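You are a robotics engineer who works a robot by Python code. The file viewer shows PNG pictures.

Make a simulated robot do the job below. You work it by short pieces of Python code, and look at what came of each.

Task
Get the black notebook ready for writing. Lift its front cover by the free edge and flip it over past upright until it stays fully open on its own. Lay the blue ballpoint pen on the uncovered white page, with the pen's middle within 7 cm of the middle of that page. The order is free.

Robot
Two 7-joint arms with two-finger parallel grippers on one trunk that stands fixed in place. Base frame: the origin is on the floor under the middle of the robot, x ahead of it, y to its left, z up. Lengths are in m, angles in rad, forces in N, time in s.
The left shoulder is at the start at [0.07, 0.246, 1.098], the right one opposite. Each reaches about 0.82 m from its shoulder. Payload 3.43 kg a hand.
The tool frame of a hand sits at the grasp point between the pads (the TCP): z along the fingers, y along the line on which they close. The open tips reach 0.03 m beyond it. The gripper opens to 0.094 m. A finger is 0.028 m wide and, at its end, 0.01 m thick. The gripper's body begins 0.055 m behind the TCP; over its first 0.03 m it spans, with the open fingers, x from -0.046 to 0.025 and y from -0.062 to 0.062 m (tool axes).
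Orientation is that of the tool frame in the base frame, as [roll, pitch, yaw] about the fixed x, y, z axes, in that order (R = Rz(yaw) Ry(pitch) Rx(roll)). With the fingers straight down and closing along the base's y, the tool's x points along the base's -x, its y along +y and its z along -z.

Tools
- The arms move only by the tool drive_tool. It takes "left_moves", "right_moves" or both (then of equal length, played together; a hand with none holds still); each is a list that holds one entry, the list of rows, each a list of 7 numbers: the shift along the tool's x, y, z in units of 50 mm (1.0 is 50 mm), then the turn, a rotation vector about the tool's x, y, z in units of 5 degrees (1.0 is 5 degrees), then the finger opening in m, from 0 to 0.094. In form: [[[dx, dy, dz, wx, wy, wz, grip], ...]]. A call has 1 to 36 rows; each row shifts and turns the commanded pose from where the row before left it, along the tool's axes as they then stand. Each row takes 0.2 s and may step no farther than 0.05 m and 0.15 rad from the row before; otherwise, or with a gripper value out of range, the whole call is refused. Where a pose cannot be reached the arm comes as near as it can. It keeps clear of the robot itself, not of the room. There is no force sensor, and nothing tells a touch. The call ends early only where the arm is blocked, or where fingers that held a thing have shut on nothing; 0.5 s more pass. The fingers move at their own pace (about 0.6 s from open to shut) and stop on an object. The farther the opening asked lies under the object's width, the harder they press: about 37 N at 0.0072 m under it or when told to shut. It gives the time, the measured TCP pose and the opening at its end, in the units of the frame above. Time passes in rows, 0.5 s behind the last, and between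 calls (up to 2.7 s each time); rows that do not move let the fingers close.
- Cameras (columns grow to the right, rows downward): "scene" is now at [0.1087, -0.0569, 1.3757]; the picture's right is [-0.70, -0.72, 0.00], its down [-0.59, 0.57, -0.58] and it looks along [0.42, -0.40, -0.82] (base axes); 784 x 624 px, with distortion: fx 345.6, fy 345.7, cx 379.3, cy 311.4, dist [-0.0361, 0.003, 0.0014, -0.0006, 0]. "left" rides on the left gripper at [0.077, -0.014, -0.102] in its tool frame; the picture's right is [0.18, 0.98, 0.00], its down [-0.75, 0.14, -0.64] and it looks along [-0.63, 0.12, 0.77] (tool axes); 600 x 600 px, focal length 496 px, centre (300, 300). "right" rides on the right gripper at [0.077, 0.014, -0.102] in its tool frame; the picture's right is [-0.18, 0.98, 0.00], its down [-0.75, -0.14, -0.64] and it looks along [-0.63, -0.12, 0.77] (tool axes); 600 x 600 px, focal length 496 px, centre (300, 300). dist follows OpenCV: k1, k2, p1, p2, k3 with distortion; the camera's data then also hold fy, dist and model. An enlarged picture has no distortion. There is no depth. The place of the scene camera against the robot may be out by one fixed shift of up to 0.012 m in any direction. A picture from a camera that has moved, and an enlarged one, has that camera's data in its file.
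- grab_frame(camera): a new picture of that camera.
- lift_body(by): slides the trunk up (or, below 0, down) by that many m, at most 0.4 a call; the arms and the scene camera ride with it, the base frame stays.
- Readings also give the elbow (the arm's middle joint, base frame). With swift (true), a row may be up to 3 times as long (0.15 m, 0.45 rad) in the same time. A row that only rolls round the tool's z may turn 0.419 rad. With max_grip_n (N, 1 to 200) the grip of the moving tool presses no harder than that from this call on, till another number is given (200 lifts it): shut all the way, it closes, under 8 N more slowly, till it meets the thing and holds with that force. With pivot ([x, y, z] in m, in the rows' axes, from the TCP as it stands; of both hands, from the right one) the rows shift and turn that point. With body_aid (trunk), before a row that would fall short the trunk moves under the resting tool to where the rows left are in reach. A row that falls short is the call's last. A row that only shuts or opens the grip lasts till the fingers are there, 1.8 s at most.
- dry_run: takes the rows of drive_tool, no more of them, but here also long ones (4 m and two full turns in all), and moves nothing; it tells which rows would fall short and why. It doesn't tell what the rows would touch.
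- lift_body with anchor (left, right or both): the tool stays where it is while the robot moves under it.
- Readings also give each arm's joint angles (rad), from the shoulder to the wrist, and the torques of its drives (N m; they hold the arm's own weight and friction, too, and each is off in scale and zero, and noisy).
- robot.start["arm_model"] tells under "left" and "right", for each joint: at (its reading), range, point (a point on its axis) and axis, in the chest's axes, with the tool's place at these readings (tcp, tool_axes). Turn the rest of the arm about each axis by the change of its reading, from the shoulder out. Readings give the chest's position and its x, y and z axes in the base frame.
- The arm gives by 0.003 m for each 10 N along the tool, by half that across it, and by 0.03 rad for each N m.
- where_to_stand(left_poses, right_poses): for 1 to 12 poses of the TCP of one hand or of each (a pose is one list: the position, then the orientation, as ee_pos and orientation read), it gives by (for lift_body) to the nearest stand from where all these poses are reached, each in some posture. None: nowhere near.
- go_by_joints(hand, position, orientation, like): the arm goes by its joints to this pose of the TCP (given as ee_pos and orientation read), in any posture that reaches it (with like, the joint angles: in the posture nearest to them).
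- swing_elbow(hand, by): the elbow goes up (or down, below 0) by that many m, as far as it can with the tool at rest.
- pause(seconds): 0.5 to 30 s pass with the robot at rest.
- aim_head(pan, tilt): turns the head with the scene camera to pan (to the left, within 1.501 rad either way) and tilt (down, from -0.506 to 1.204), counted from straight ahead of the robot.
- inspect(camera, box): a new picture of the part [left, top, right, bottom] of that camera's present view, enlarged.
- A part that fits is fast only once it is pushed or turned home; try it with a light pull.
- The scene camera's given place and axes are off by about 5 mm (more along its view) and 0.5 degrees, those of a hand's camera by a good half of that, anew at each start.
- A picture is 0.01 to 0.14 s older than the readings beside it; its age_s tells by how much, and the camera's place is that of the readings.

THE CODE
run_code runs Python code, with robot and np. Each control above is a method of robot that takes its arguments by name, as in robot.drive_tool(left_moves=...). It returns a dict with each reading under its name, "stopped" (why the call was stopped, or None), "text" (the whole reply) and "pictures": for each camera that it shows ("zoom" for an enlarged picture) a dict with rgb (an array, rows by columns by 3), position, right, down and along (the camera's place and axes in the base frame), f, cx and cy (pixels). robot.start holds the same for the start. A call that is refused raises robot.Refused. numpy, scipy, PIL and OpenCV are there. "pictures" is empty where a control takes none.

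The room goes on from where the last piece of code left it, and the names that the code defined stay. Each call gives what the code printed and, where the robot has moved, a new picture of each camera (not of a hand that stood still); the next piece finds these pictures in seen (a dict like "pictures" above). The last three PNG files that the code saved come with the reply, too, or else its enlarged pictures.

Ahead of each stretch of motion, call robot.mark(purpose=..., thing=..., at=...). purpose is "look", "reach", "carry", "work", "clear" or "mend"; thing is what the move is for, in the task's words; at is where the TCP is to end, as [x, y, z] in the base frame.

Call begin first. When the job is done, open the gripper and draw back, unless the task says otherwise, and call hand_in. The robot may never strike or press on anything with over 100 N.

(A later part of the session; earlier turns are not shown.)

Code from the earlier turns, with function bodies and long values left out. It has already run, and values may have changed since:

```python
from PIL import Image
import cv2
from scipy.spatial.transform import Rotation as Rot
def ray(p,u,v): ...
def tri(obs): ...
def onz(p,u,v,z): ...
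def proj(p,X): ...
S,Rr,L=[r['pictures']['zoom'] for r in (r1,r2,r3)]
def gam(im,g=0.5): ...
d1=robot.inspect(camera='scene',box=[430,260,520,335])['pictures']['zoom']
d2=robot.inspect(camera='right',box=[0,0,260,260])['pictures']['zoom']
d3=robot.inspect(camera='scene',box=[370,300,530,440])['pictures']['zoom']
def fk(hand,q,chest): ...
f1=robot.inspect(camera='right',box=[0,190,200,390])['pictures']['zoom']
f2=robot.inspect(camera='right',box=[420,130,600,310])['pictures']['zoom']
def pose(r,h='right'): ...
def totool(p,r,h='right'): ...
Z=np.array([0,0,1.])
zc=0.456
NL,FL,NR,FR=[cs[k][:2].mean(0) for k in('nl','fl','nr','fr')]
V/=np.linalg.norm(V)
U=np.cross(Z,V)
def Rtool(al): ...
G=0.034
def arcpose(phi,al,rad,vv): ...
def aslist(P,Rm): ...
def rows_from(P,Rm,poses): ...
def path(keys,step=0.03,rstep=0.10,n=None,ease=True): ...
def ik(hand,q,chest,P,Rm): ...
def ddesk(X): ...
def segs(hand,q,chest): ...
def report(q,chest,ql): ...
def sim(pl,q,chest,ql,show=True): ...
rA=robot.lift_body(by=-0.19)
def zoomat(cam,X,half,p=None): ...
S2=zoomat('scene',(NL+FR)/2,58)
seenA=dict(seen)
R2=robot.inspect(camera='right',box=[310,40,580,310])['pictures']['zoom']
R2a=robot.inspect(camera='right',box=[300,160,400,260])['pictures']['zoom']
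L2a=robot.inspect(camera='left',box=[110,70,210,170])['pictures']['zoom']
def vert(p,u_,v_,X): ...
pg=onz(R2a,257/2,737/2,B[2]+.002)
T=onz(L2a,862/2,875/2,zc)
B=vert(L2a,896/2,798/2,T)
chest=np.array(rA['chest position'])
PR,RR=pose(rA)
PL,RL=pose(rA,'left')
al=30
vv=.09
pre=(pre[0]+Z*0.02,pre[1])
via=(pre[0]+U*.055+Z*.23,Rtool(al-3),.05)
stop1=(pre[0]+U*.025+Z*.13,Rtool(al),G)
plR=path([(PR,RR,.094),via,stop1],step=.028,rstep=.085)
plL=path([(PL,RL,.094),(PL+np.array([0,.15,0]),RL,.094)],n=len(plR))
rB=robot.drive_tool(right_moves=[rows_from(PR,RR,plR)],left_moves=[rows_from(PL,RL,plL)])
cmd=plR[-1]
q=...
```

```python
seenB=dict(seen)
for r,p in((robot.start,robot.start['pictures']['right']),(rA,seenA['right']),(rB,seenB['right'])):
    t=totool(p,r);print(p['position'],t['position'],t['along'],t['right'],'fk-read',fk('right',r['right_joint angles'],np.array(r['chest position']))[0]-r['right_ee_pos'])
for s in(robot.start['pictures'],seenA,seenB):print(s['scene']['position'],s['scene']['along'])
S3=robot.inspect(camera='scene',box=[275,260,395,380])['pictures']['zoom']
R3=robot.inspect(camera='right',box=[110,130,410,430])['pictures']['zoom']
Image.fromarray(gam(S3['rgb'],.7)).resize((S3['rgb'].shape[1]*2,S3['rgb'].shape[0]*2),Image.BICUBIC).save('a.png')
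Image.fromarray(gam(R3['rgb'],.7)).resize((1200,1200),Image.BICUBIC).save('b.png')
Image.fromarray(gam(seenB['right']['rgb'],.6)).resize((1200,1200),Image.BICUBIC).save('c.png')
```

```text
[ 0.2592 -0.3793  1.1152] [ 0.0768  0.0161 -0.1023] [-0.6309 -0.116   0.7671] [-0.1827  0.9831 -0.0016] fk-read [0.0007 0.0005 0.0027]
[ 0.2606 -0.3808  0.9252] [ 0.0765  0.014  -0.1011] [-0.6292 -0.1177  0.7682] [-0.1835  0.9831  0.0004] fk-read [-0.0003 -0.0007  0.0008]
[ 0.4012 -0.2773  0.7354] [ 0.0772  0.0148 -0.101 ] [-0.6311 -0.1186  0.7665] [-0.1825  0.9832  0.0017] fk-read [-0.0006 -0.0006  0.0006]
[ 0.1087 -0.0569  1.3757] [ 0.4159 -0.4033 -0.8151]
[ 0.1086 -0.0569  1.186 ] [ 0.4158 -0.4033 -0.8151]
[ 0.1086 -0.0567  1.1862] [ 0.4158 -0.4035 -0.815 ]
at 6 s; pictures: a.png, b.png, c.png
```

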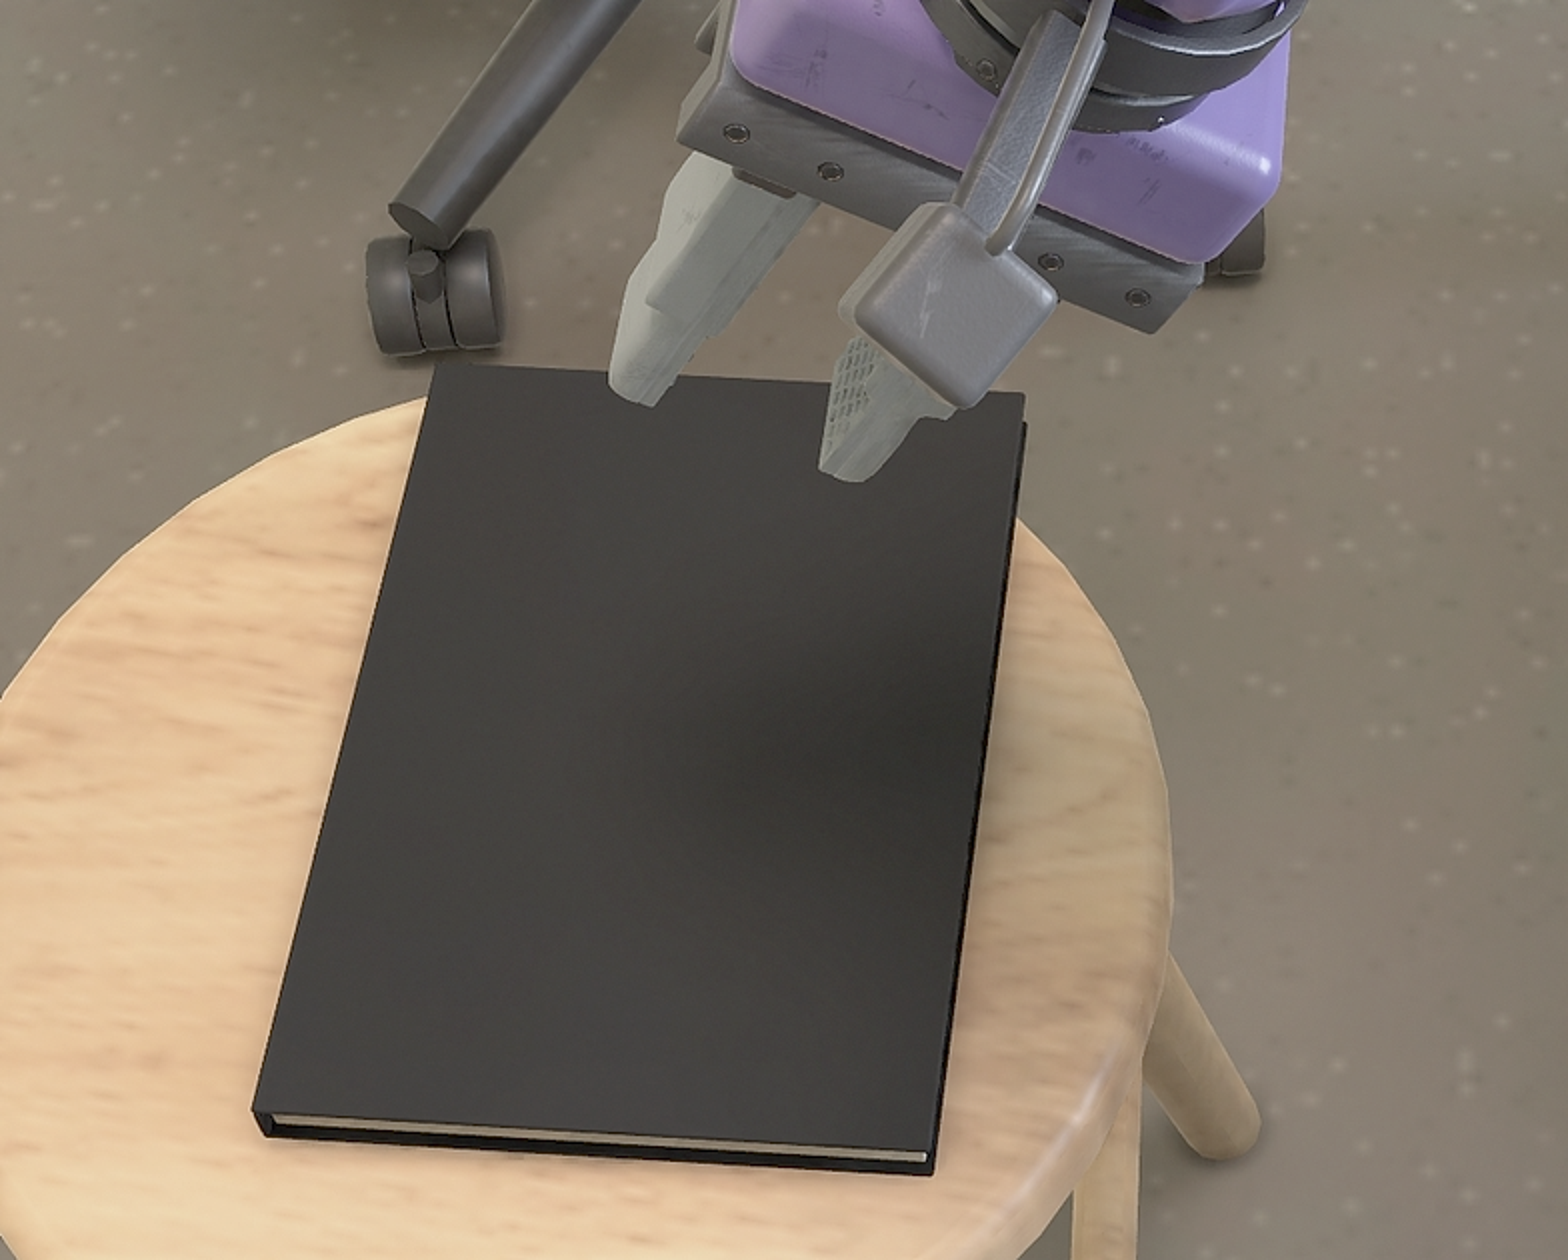

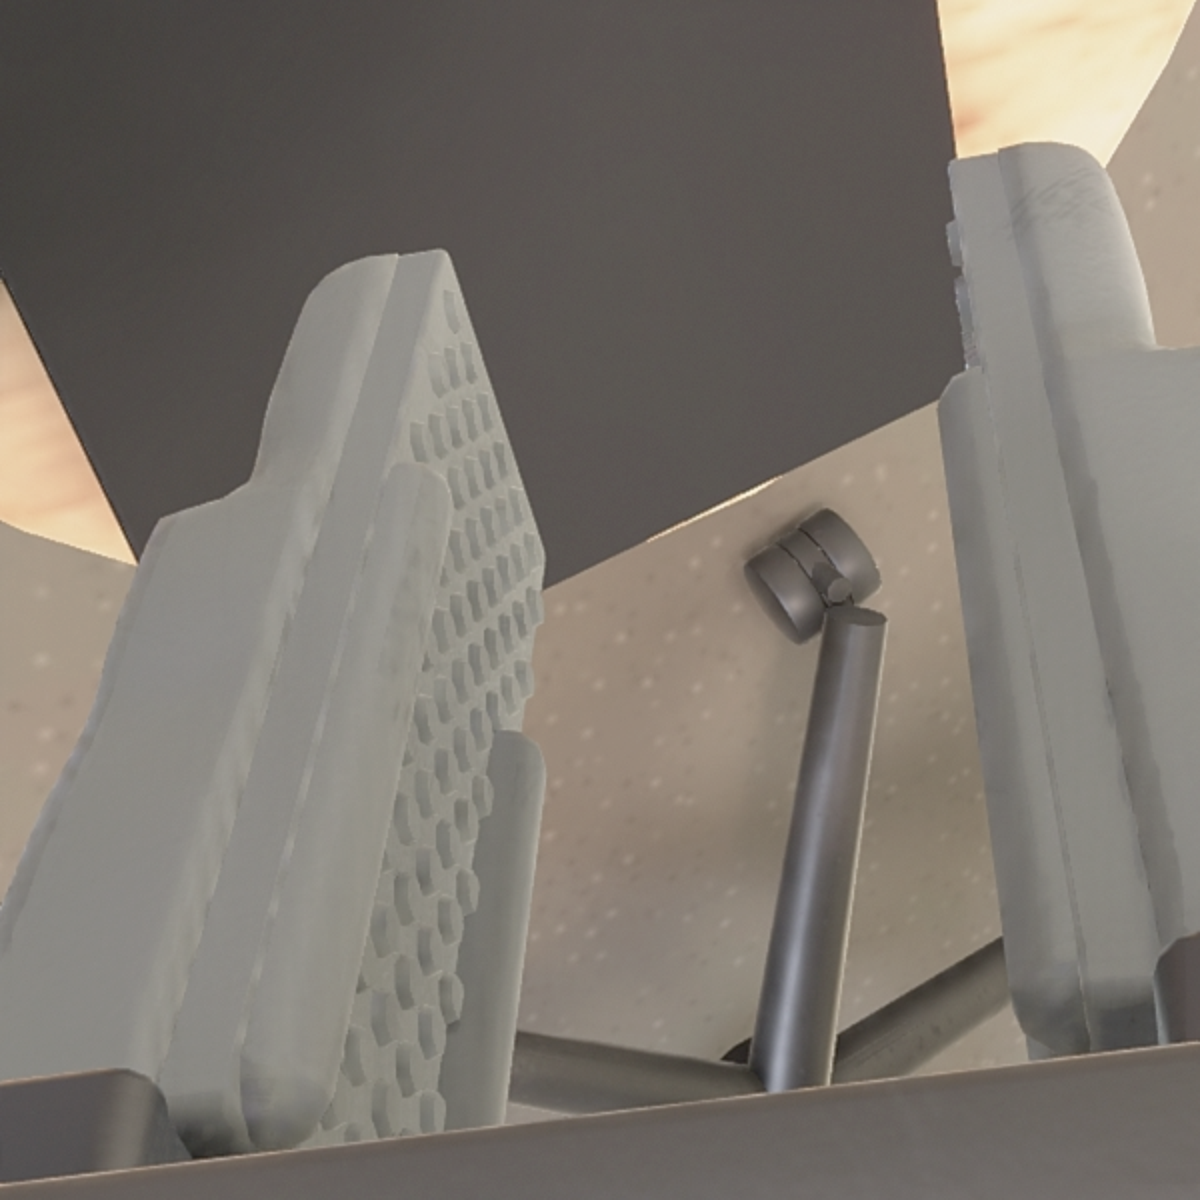

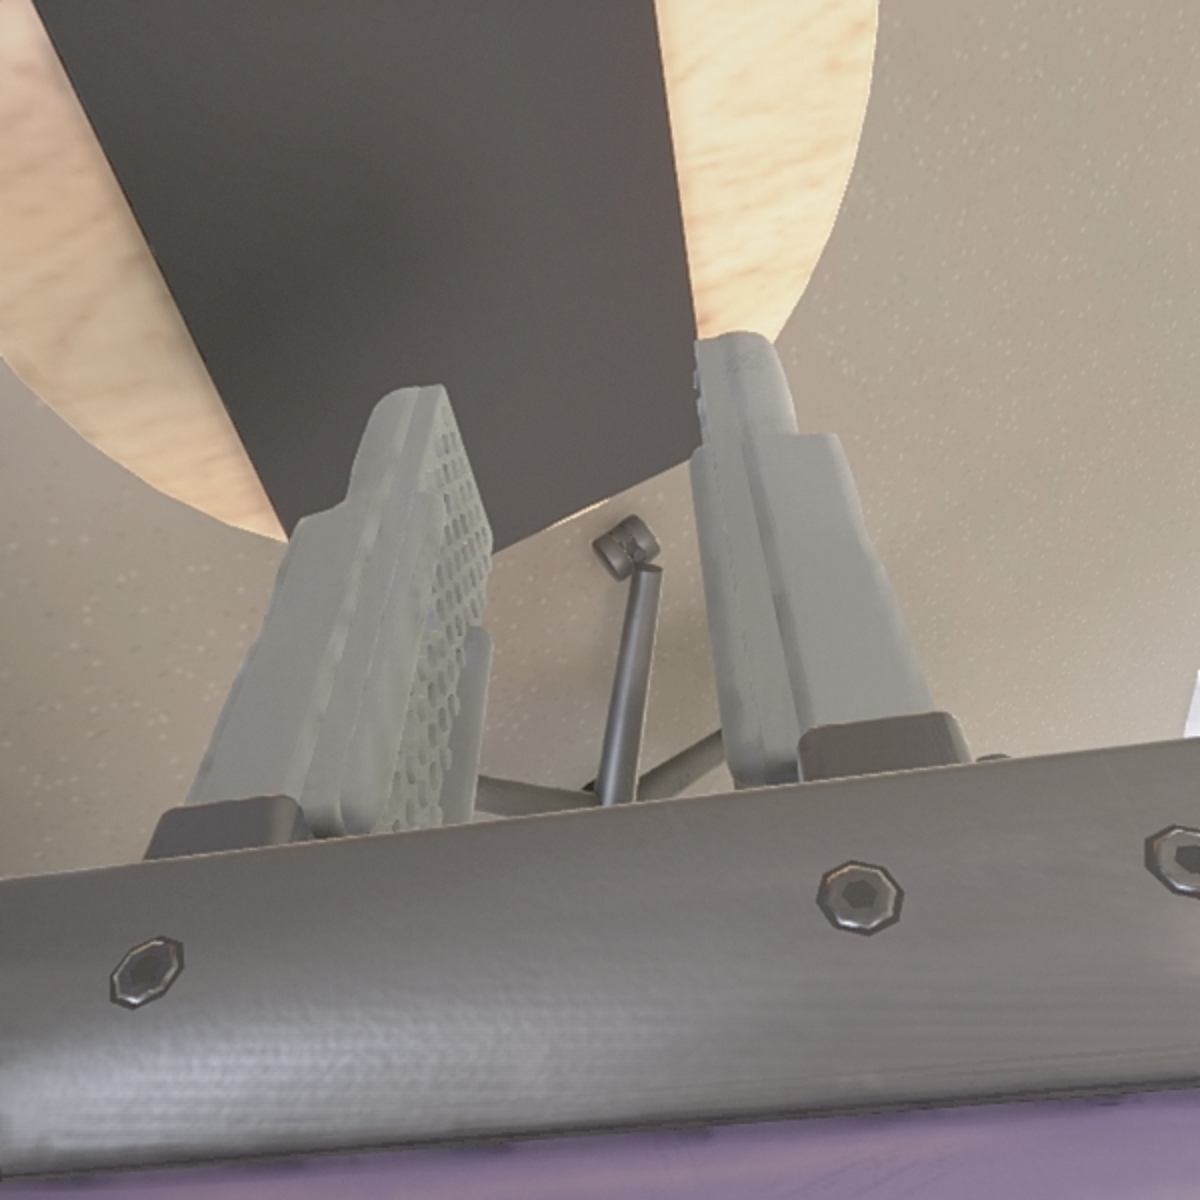

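```python
from scipy.optimize import least_squares
from scipy.ndimage import map_coordinates
def camR(p):
    M=np.array([p['right'],p['down'],p['along']]).T;u_,s_,vt=np.linalg.svd(M);return u_@vt
ts=[totool(p,r) for r,p in((robot.start,robot.start['pictures']['right']),(rA,seenA['right']),(rB,seenB['right']))]
RM=Rot.from_matrix([camR(t) for t in ts]).mean().as_matrix();PM=np.array([.0768,.0144,-.1016])
def tcp_from_cam(p):
    Rm=camR(p)@RM.T;return p['position']-Rm@PM,Rm
def corr(p,e):
    C=camR(p);q=dict(p);q['position']=p['position']+C@e[:3];C2=C@Rot.from_rotvec(e[3:6]).as_matrix()
    q['right'],q['down'],q['along']=C2.T;return q
def edgepts(p,a,b,n=6,w=5):
    g=p['rgb'].astype(float).mean(2);a=np.array(a,float);b=np.array(b,float);t=(b-a)/np.linalg.norm(b-a);nn=np.array([-t[1],t[0]]);out=[]
    s=np.arange(-w,w+.01,.1)
    for c0 in np.linspace(a,b,n):
        pr=np.mean([map_coordinates(g,[(c0+t*k)[1]+s*nn[1],(c0+t*k)[0]+s*nn[0]],order=1) for k in range(-3,4)],0)
        mid=(pr[:10].mean()+pr[-10:].mean())/2;i=np.argmin(abs(pr-mid));out.append(c0+nn*s[i])
    return out
CORN=dict(nl=(1,-1),fl=(1,1),nr=(-1,-1),fr=(-1,1))
OC=[('s',S,'nl',247,421),('s',S,'fl',310,109),('s',S,'fr',542,122),
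('s',S3,'nl',252/2,1108/2),('s',S3,'fl',434/2,364/2),('s',S3,'fr',1024/2,393/2),
('r',Rr,'nl',483,224),('r',Rr,'fl',217,490),('r',Rr,'fr',35,355),
('r',R2,'fr',39/2,832/2),('r',R2,'fl',473/2,1123/2),('r',R2,'nl',1163/2,537/2),
('l',L,'nl',453,162),('l',L,'fl',173,358),('l',L2a,'nl',862/2,875/2)]
pb=seenB['right']
OE=[('r',pb,('nr','fr'),x) for x in edgepts(pb,(22,12),(137,255))]+[('r',pb,('nl','fl'),x) for x in edgepts(pb,(328.5,10),(347.5,158))]+[('r',R3,('fr','fl'),x) for x in edgepts(R3,(282,289),(315,273),2)+edgepts(R3,(400,234),(460,205),2)]
# fingertip corners: (cam, picture, hand-cam picture giving TCP, gap, side y, side x, u, v)
OF=[('r',f1,f1,.0939,-1,1,363,58),('r',f1,f1,.0939,-1,-1,469,283),('r',f2,f2,.0939,1,1,133,67),('r',f2,f2,.0939,1,-1,127,370),
('r',R3,R3,.034,-1,1,445/2,246/2),('r',R3,R3,.034,-1,-1,547/2,558/2),('r',R3,R3,.034,1,1,948/2,159/2),
('s',S3,R3,.034,-1,1,817/2,470/2),('s',S3,R3,.034,1,1,654/2,408/2)]
def unpack(x):
    Uv=np.array([np.cos(x[3]),np.sin(x[3]),0]);Vv=np.cross(Uv,Z)
    return {k:x[:3]+Uv*a*x[4]/2+Vv*b*x[5]/2 for k,(a,b) in CORN.items()},Uv,Vv,dict(r=x[6:12],s=x[12:18],l=x[18:24])
def res(x):
    C,Uv,Vv,E=unpack(x);o=[]
    for c_,p,k,u_,v_ in OC:o+=list((proj(corr(p,E[c_]),C[k])-[u_,v_])/p['f']/0.001)
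    for c_,p,(k1,k2),uv in OE:
        q=corr(p,E[c_]);oo,d=ray(q,uv[0]+.5,uv[1]+.5);n=np.cross(C[k1]-oo,C[k2]-oo);n/=np.linalg.norm(n);o.append(n@d/0.0015)
    for c_,p,ph,g,sy,sx,u_,v_ in OF:
        P,Rm=tcp_from_cam(ph);X=P+Rm@np.array([sx*x[25],sy*(g/2+x[24]),x[26]])
        o+=list((proj(corr(p,E[c_]),X)-[u_,v_])/p['f']/(0.0015 if c_=='r' else 0.0008))
    o+=list(E['r']/np.r_[[.003]*3,[.005]*3])+list(E['l']/np.r_[[.003]*3,[.005]*3])+list(E['s']/np.r_[[.008]*3,[.009]*3])
    o+=[(x[24]-.002)/.001,(x[25]-.014)/.0005,(x[26]-.03)/.0004]
    return np.array(o)
x0=np.r_[(NL+FR)/2,np.arctan2(U[1],U[0]),.15,.21,np.zeros(18),.002,.014,.03]
def fit():
    global X,C,E,U,V,NL,NR,FL,FR
    s=least_squares(res,x0,x_scale=.001);X=s.x;sd=np.sqrt(np.diag(np.linalg.inv(s.jac.T@s.jac)))
    C,U,V,E=unpack(X);NL,NR,FL,FR=[C[k] for k in('nl','nr','fl','fr')]
    print(X[:6],sd[:6],E,X[24:],'rms',np.sqrt(np.mean(s.fun**2)),abs(s.fun).max(),C,sep='\n');return s
s=fit();print(s.fun.round(1))
print(tcp_from_cam(pb)[0],cmd[0])
```

```text
[ 0.5316 -0.2854  0.4596  0.7382  0.1505  0.2092]
[0.0008 0.0005 0.0015 0.0022 0.0007 0.0006]
{'r': array([ 0.0027, -0.0029,  0.0054, -0.0048, -0.0042, -0.0035]), 's': array([0.001 , 0.0059, 0.0069, 0.0064, 0.0067, 0.0015]), 'l': array([-0.0009, -0.0036, -0.0021,  0.0005, -0.001 , -0.0007])}
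[0.0007 0.0141 0.0298]
rms
0.7026146927136976
1.8845428191914388
{'nl': array([ 0.5169, -0.1574,  0.4596]), 'fl': array([ 0.6577, -0.3121,  0.4596]), 'nr': array([ 0.4056, -0.2587,  0.4596]), 'fr': array([ 0.5464, -0.4134,  0.4596])}
[-0.4 -0.3 -0.7  0.4  0.1 -0.2  0.9 -0.2  0.3 -0.1  0.7 -0.3 -1.1  0.7
 -0.8 -0.2 -1.9  0.5  0.1 -0.8  1.6 -0.7  1.7  0.5  0.3  0.1 -0.2  0.4
 -0.1 -0.5 -0.2  0.   0.3  0.4  0.4  0.6 -0.2 -0.2 -0.2 -0.3 -0.1 -0.2
  0.1  0.1 -0.1 -0.2 -0.4 -1.3  0.4 -0.2  0.1  1.2 -0.2 -1.8  0.  -0.2
 -0.2  1.9 -0.1  0.5  0.1  0.2 -0.8  0.3  0.9 -1.   1.8 -1.  -0.8 -0.7
 -0.3 -1.2 -0.7  0.1 -0.2 -0.1  0.1  0.7  0.9  0.7  0.7  0.2 -1.3  0.2
 -0.4]
[ 0.4812 -0.3081  0.6401] [ 0.481  -0.3068  0.6416]
at 6 s; pictures: none, as the robot has not moved
```

```python
cS=lambda p:corr(p,E['s']);cR=lambda p:corr(p,E['r'])
for a_,b_ in(((265,378),(246,72)),((213,313),(255,165)),((103,83),(229,416))):print(tri([(cS(d1),*a_),(cR(d2),*b_)]))
zd=tri([(cS(d1),265,378),(cR(d2),246,72)])[0][2]
print('corner',onz(cS(d3),337,337,zd),onz(cS(d3),304,0,zd),onz(cS(d3),600,341,zd))
print('edge',onz(cR(seenA['right']),241,0,zd),onz(cR(seenA['right']),130,220,zd))
W=robot.inspect(camera='scene',box=[310,140,520,345])['pictures']['zoom']
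im=W['rgb'].copy();p_,R_,pts,axs=fk('right',rB['right_joint angles'],chest)
for X_ in list(pts[3:])+[p_]:
    uv=proj(cS(W),X_);dep=(X_-W['position'])@W['along']
    cv2.circle(im,tuple(int(t) for t in uv),int(W['f']*.05/dep),(0,255,0),1)
Image.fromarray(im).save('a.png')
```

```text
(array([ 0.3128, -0.5201,  0.7396]), [0.0001, 0.0001])
(array([ 0.3376, -0.5293,  0.7374]), [0.0001, 0.0001])
(array([ 0.4143, -0.5742,  0.7374]), [0.0, 0.0])
corner [ 0.2352 -0.35    0.7396] [ 0.3687 -0.4835  0.7396] [ 0.1525 -0.432   0.7396]
edge [ 0.287  -0.4029  0.7396] [ 0.3559 -0.4693  0.7396]
at 6 s; pictures: a.png
```

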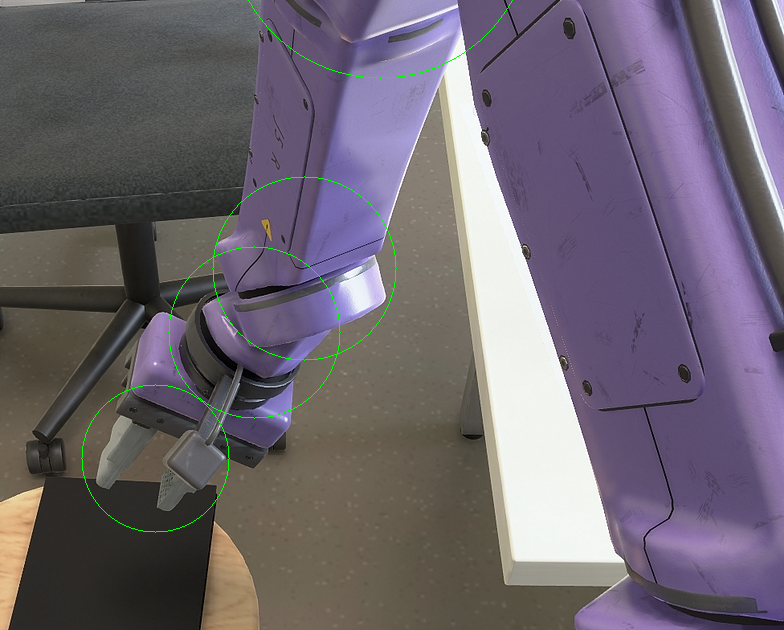

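```python
DC=np.array([0.236,-0.350,0.739]);DA=np.array([0.71,-0.704,0]);DB=np.array([-0.704,-0.71,0])
TIP=np.array([0,-(G/2+0.0007),0.0298])
def tippose(du,dzz,al,vv=0.09):
    tip=NR+V*vv+U*du+Z*dzz;Rm=Rtool(al);return tip-Rm@TIP,Rm
Pn,Rn=tcp_from_cam(pb)
print('tip now',[(Pn+Rn@TIP-NR)@a for a in(U,V,Z)])
for al in(30,33,36,39):
    keys=[(Pn,Rn,G),(*tippose(.003,.06,(30+al)/2),G),(*tippose(-.005,.004,al),G),(*tippose(-.004,-.007,al),G)]
    print(al,sim(path(keys,step=.015),rB['right_joint angles'],chest,rB['left_joint angles'],show=al==33))
```

```text
tip now [np.float64(0.0222226992421894), np.float64(0.08738537803914792), np.float64(0.1458834126119839)]
30 (np.float64(0.078), np.float64(0.364), np.float64(4.0252818479978685e-06))
[ 0.48  -0.31   0.631] [ 2.4   0.18 -0.3   2.04  1.61 -0.62 -0.69] el [ 0.28 -0.31  1.1 ] 0.0 desk [0.254, 0.119, 0.119, 0.153] L [0.41, 0.419, 0.408, 0.364]
[ 0.478 -0.312  0.62 ] [ 2.37  0.2  -0.29  2.03  1.64 -0.61 -0.75] el [ 0.29 -0.31  1.09] 0.0 desk [0.253, 0.111, 0.111, 0.149] L [0.411, 0.423, 0.414, 0.368]
[ 0.475 -0.315  0.606] [ 2.33  0.24 -0.28  2.01  1.68 -0.6  -0.82] el [ 0.29 -0.32  1.08] 0.0 desk [0.252, 0.101, 0.101, 0.146] L [0.411, 0.428, 0.42, 0.373]
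[ 0.473 -0.318  0.59 ] [ 2.29  0.27 -0.27  1.99  1.72 -0.59 -0.89] el [ 0.3  -0.33  1.07] 0.0 desk [0.249, 0.093, 0.093, 0.144] L [0.412, 0.434, 0.428, 0.38]
[ 0.471 -0.321  0.573] [ 2.23  0.3  -0.26  1.97  1.77 -0.59 -0.97] el [ 0.3  -0.34  1.05] 0.0 desk [0.245, 0.088, 0.088, 0.144] L [0.412, 0.439, 0.436, 0.387]
[ 0.468 -0.323  0.556] [ 2.18  0.33 -0.24  1.94  1.81 -0.59 -1.03] el [ 0.31 -0.35  1.04] 0.0 desk [0.24, 0.082, 0.083, 0.147] L [0.412, 0.443, 0.444, 0.394]
[ 0.466 -0.326  0.539] [ 2.12  0.36 -0.22  1.91  1.85 -0.6  -1.09] el [ 0.31 -0.36  1.02] 0.0 desk [0.234, 0.076, 0.079, 0.151] L [0.412, 0.447, 0.453, 0.403]
[ 0.463 -0.328  0.522] [ 2.07  0.39 -0.21  1.88  1.89 -0.61 -1.14] el [ 0.32 -0.36  1.01] 0.0 desk [0.227, 0.072, 0.077, 0.157] L [0.413, 0.45, 0.461, 0.411]
[ 0.462 -0.329  0.508] [ 2.02  0.4  -0.19  1.85  1.92 -0.63 -1.17] el [ 0.32 -0.37  1.  ] 0.0 desk [0.221, 0.069, 0.08, 0.165] L [0.412, 0.452, 0.468, 0.418]
[ 0.461 -0.329  0.496] [ 1.97  0.41 -0.17  1.82  1.94 -0.63 -1.2 ] el [ 0.32 -0.37  0.98] 0.0 desk [0.215, 0.067, 0.085, 0.173] L [0.412, 0.453, 0.473, 0.424]
[ 0.462 -0.329  0.487] [ 1.94  0.42 -0.16  1.79  1.95 -0.63 -1.21] el [ 0.33 -0.37  0.98] 0.0 desk [0.211, 0.068, 0.091, 0.18] L [0.411, 0.452, 0.476, 0.427]
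33 (np.float64(0.067), np.float64(0.364), np.float64(6.101935673240023e-06))
36 (np.float64(0.056), np.float64(0.364), np.float64(8.629893232326822e-06))
39 (np.float64(0.045), np.float64(0.364), np.float64(1.1387576396974142e-05))
at 6 s; pictures: none, as the robot has not moved
```

```python
al=31
def now():
    r=robot.grab_frame(camera='right');return tcp_from_cam(r['pictures']['right'])
def brief(r):
    print({k:r[k] for k in('time_s','stopped','right_ee_pos','right_orientation','right_finger_gap','right_joint angles','right_joint torques','chest position')})
def tipinfo():
    P,Rm=now();print('tip u,v,z',np.array([(P+Rm@TIP-NR)@a for a in(U,V,Z)]),'tilt',np.degrees(np.arctan2(Rm[:,2]@U,-Rm[2,2])),'x axis',[round(float(Rm[:,0]@a),4) for a in(U,V,Z)])
Pn,Rn=now()
pl=path([(Pn,Rn,G),(*tippose(.005,.06,30.5),G),(*tippose(-.005,.004,al),G)],step=.016)
rC=robot.drive_tool(right_moves=[rows_from(Pn,Rn,pl)]);brief(rC);tipinfo()
S4=robot.inspect(camera='scene',box=[280,280,390,380])['pictures']['zoom']
R4=robot.inspect(camera='right',box=[110,130,410,430])['pictures']['zoom']
def sv(p,n,g=.6,k=2):Image.fromarray(gam(p['rgb'],g)).resize((p['rgb'].shape[1]*k,p['rgb'].shape[0]*k),Image.BICUBIC).save(n+'.png')
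sv(S4,'a');sv(R4,'b')
```

```text
{'time_s': 8.8, 'stopped': None, 'right_ee_pos': [0.4604, -0.3275, 0.4983], 'right_orientation': [2.602, -0.001, 2.306], 'right_finger_gap': 0.034, 'right_joint angles': [1.988, 0.374, -0.187, 1.834, 1.939, -0.611, -1.171], 'right_joint torques': [12.61, -0.57, 0.98, -2.04, 0.15, -0.4, 0.1], 'chest position': [0.0006, -0.0007, 0.9078]}
tip u,v,z [-0.0049  0.0879  0.0041] tilt 31.052387750863378 x axis [0.005, -1.0, -0.0012]
at 9 s; pictures: scene, right, a.png, b.png
```

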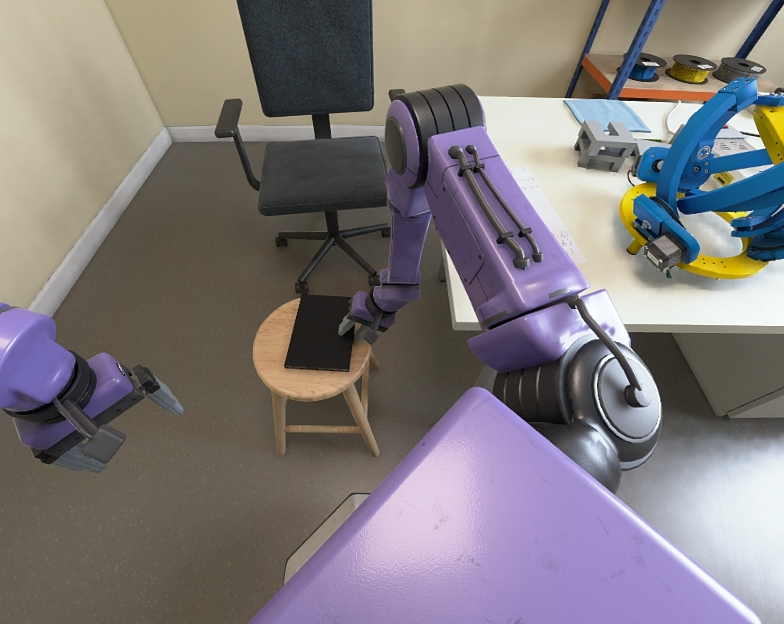

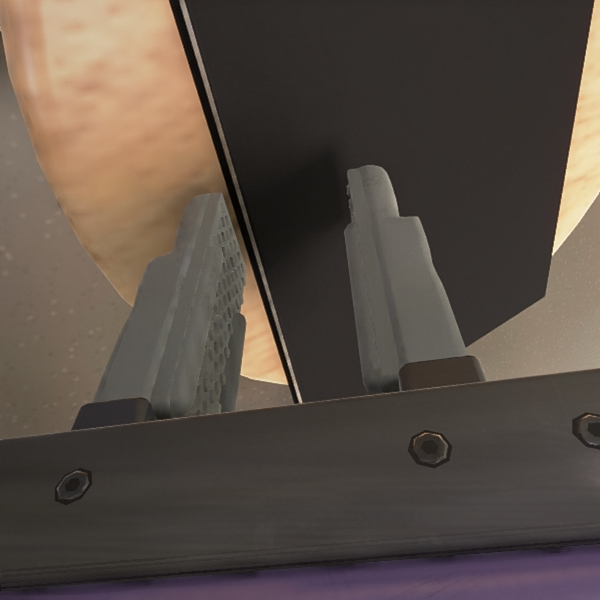

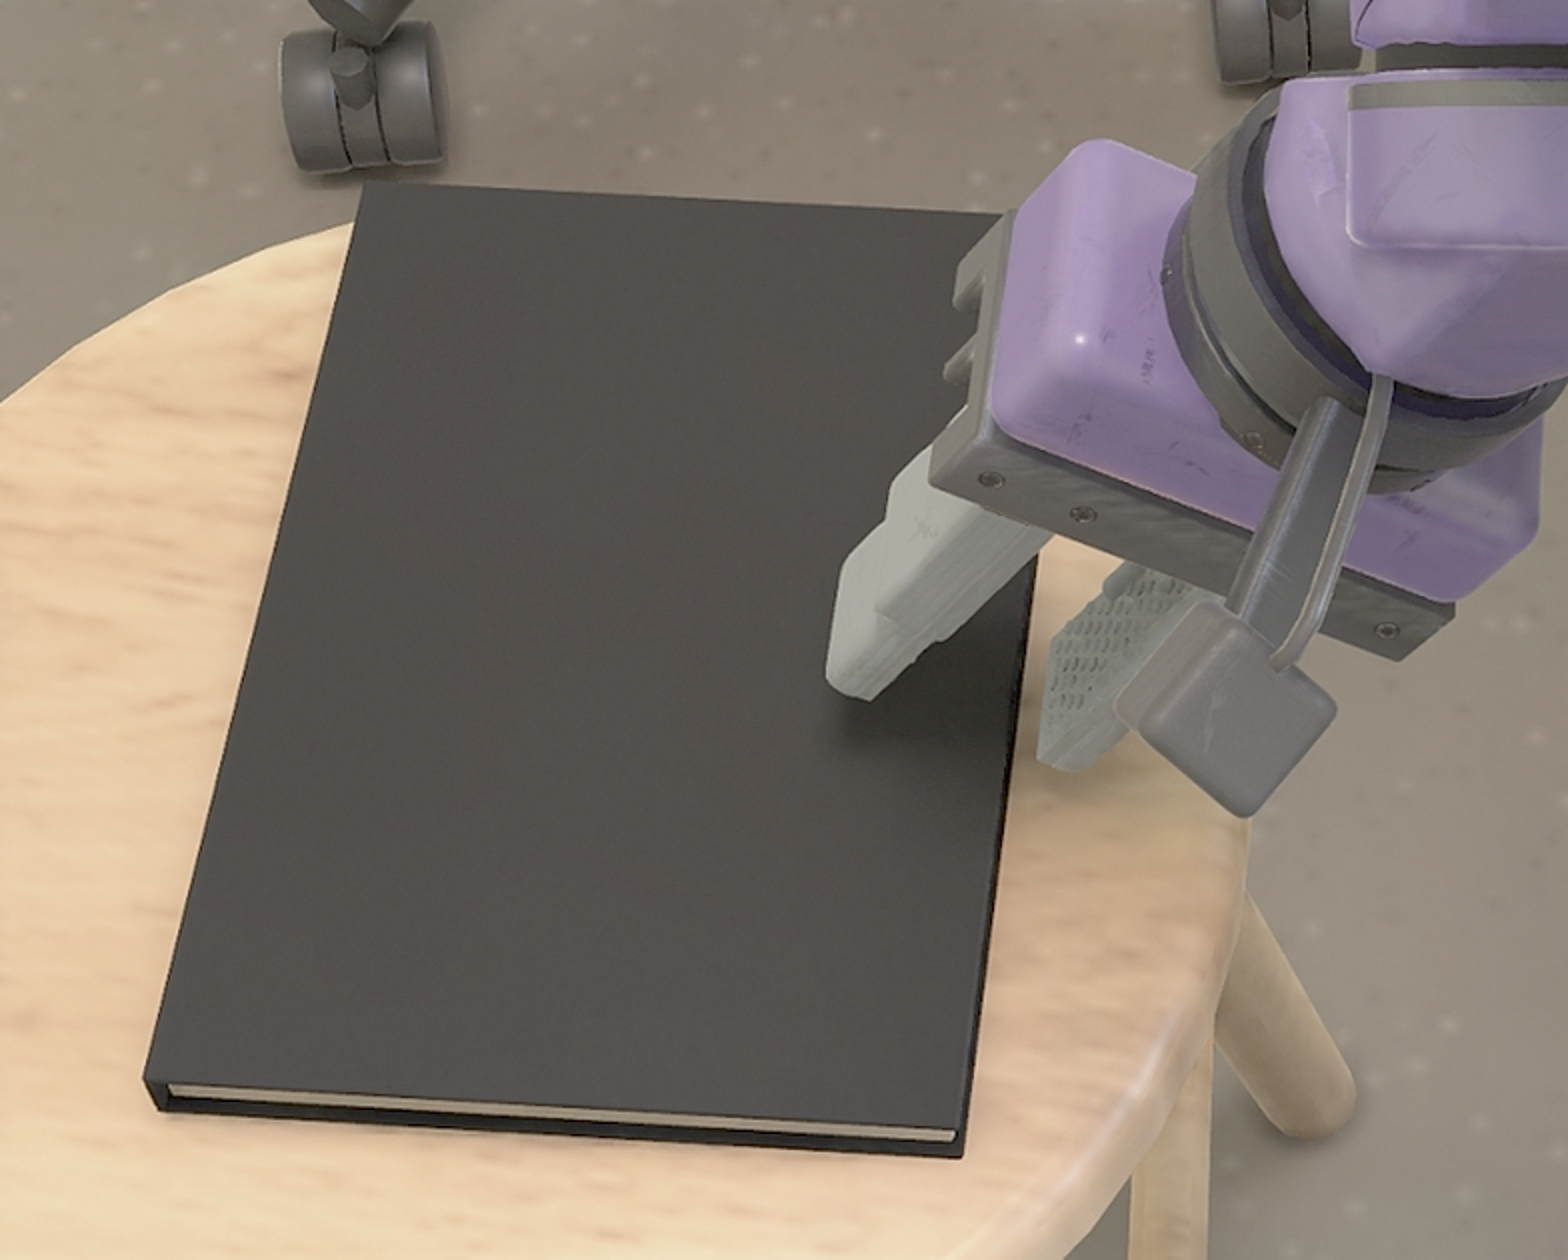

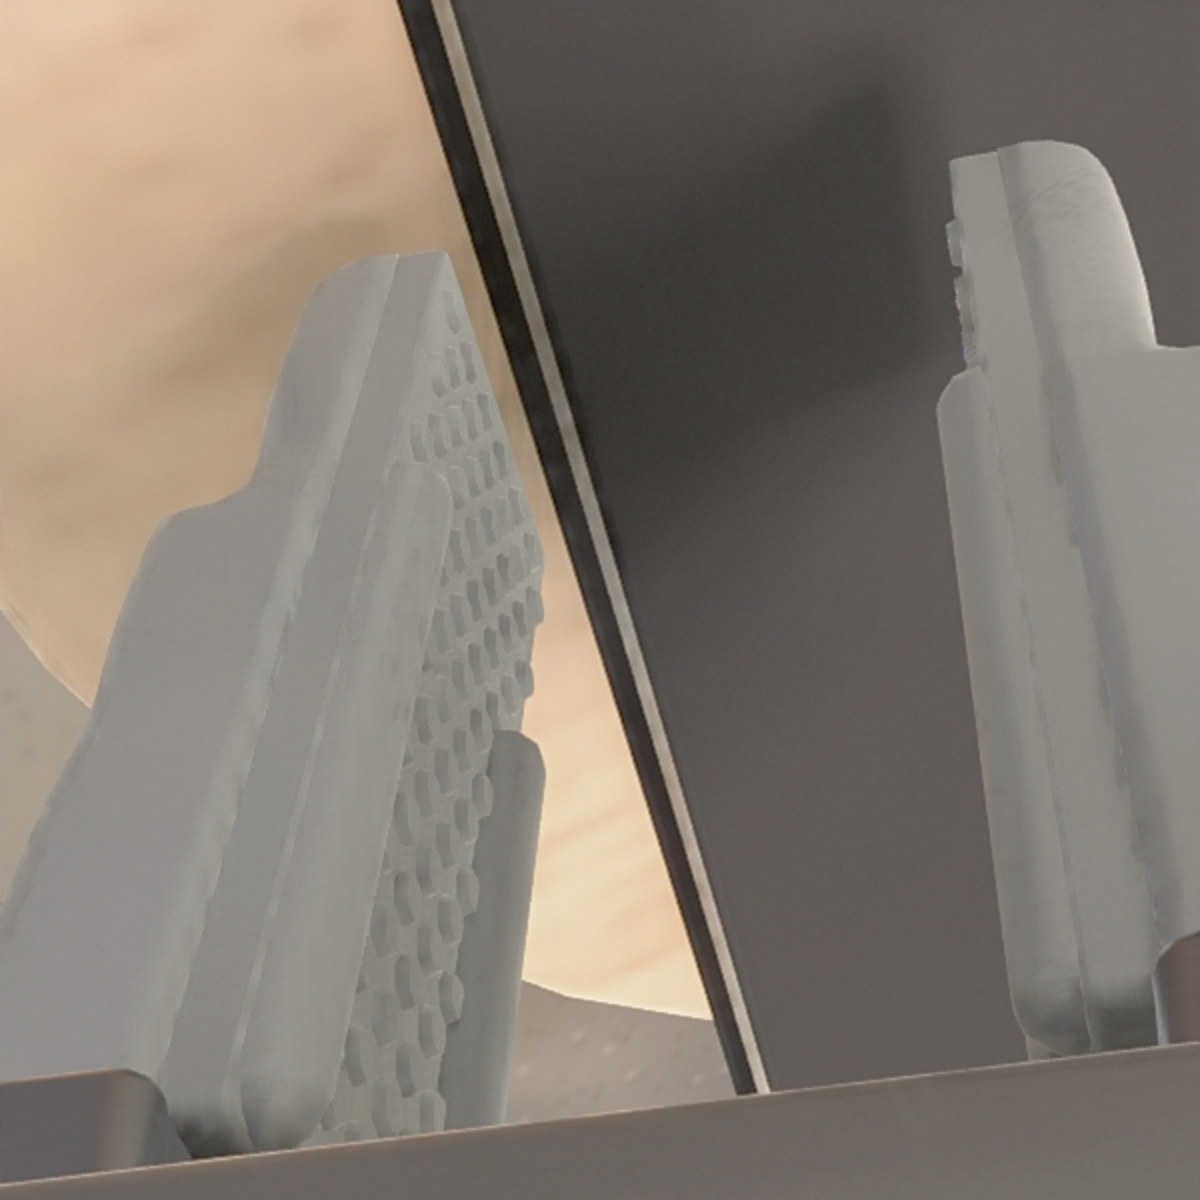

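```python
seenC=dict(seen);pc=seenC['right']
OE+=[('r',pc,('nl','fl'),x) for x in edgepts(pc,(590,20),(555,240),4)]+[('r',pc,('fr','fl'),x) for x in edgepts(pc,(478,341),(537,302),3)]
OE+=[('r',R4,('nr','fr'),np.array(x)/2-.5) for x in((461,0),(618,545),(776,1090))]
OF+=[('s',S4,R4,.034,-1,1,1035/2,761/2),('s',S4,R4,.034,-1,-1,1052/2,636/2),('s',S4,R4,.034,1,1,871/2,702/2)]
OC+=[('s',S4,'nl',143/2,1077/2),('s',S4,'fl',363/2,182/2)]
s=fit();print(s.fun.round(1));tipinfo()
q4=corr(R4,E['r'])
for nm,uv,z in(('bottom outer',(567,545),-.0135),('page bottom',(593,545),-.0113),('cover lower',(612,545),-.0022)):
    print(nm,(onz(q4,uv[0]/2,uv[1]/2,NR[2]+z)-NR)@U)
```

```text
[ 0.53   -0.2834  0.4631  0.7352  0.1488  0.2081]
[0.0005 0.0003 0.0007 0.0019 0.0003 0.0004]
{'r': array([ 0.0019, -0.0026,  0.0053, -0.0032, -0.0002,  0.0008]), 's': array([0.0015, 0.0047, 0.0082, 0.0046, 0.0055, 0.0027]), 'l': array([-0.0002, -0.0025, -0.0025,  0.0018, -0.0018,  0.0013])}
[0.0007 0.0141 0.0299]
rms
0.8565317413152859
3.1077366221352416
{'nl': array([ 0.5154, -0.1563,  0.4631]), 'fl': array([ 0.655 , -0.3107,  0.4631]), 'nr': array([ 0.4051, -0.2561,  0.4631]), 'fr': array([ 0.5447, -0.4105,  0.4631])}
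[-0.3 -0.2 -0.1  0.4 -0.2  0.   0.4 -0.   0.4 -0.5 -0.  -0.5 -3.1  0.4
 -2.5 -0.4 -2.3  1.   1.7  0.3  1.7 -0.4  2.2  0.   0.5  0.  -0.4  0.2
 -0.1 -0.3  0.5  0.1  0.3 -0.2  1.   1.1  1.3  1.1  1.   1.   0.2  0.1
  0.1 -0.1 -0.  -0.2  0.7  0.7  0.6  0.6  0.7  0.5  0.4  0.1 -0.5 -0.5
 -0.3 -1.8 -1.4 -1.  -0.3 -0.5  0.6  0.6 -0.2  0.5 -0.3 -2.7  0.2  0.1
  0.   2.2  0.1  0.2  0.4  0.1 -0.6  0.2  0.2  0.1 -0.4  0.1 -0.5  0.1
  0.6 -0.9  1.8 -0.6 -0.   0.2 -0.1 -0.8 -0.8  0.4 -0.4  0.3  0.2  0.6
  1.   0.5  0.6  0.3 -1.3  0.2 -0.4]
tip u,v,z [-0.006   0.0902  0.0005] tilt 31.05280398223098 x axis [0.002, -1.0, -0.0012]
bottom outer 0.00033585124397268523
page bottom 0.001926121121862132
cover lower 0.0005841561568524916
at 9 s; pictures: none, as the robot has not moved
```

```python
Pn,Rn=now()
pl=[(*tippose(a,b,al),G) for a,b in((-.005,-.003),(-.0035,-.0055),(-.001,-.0062),(.0012,-.0062),(.0028,-.0062))]
rD=robot.drive_tool(right_moves=[rows_from(Pn,Rn,pl)]);brief(rD);tipinfo()
S5=robot.inspect(camera='scene',box=[280,280,390,380])['pictures']['zoom']
R5=robot.inspect(camera='right',box=[160,150,320,310])['pictures']['zoom']
sv(S5,'a');sv(R5,'b')
```

```text
{'time_s': 10.2, 'stopped': None, 'right_ee_pos': [0.4663, -0.3215, 0.4925], 'right_orientation': [2.601, -0.001, 2.303], 'right_finger_gap': 0.034, 'right_joint angles': [1.965, 0.365, -0.166, 1.813, 1.953, -0.597, -1.175], 'right_joint torques': [13.16, -1.4, 1.66, -2.36, 0.14, -0.5, 0.15], 'chest position': [0.0005, -0.0007, 0.9078]}
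tip u,v,z [ 0.0001  0.0897 -0.0052] tilt 30.962682855994764 x axis [0.0032, -1.0, -0.0017]
at 10 s; pictures: scene, right, a.png, b.png
```

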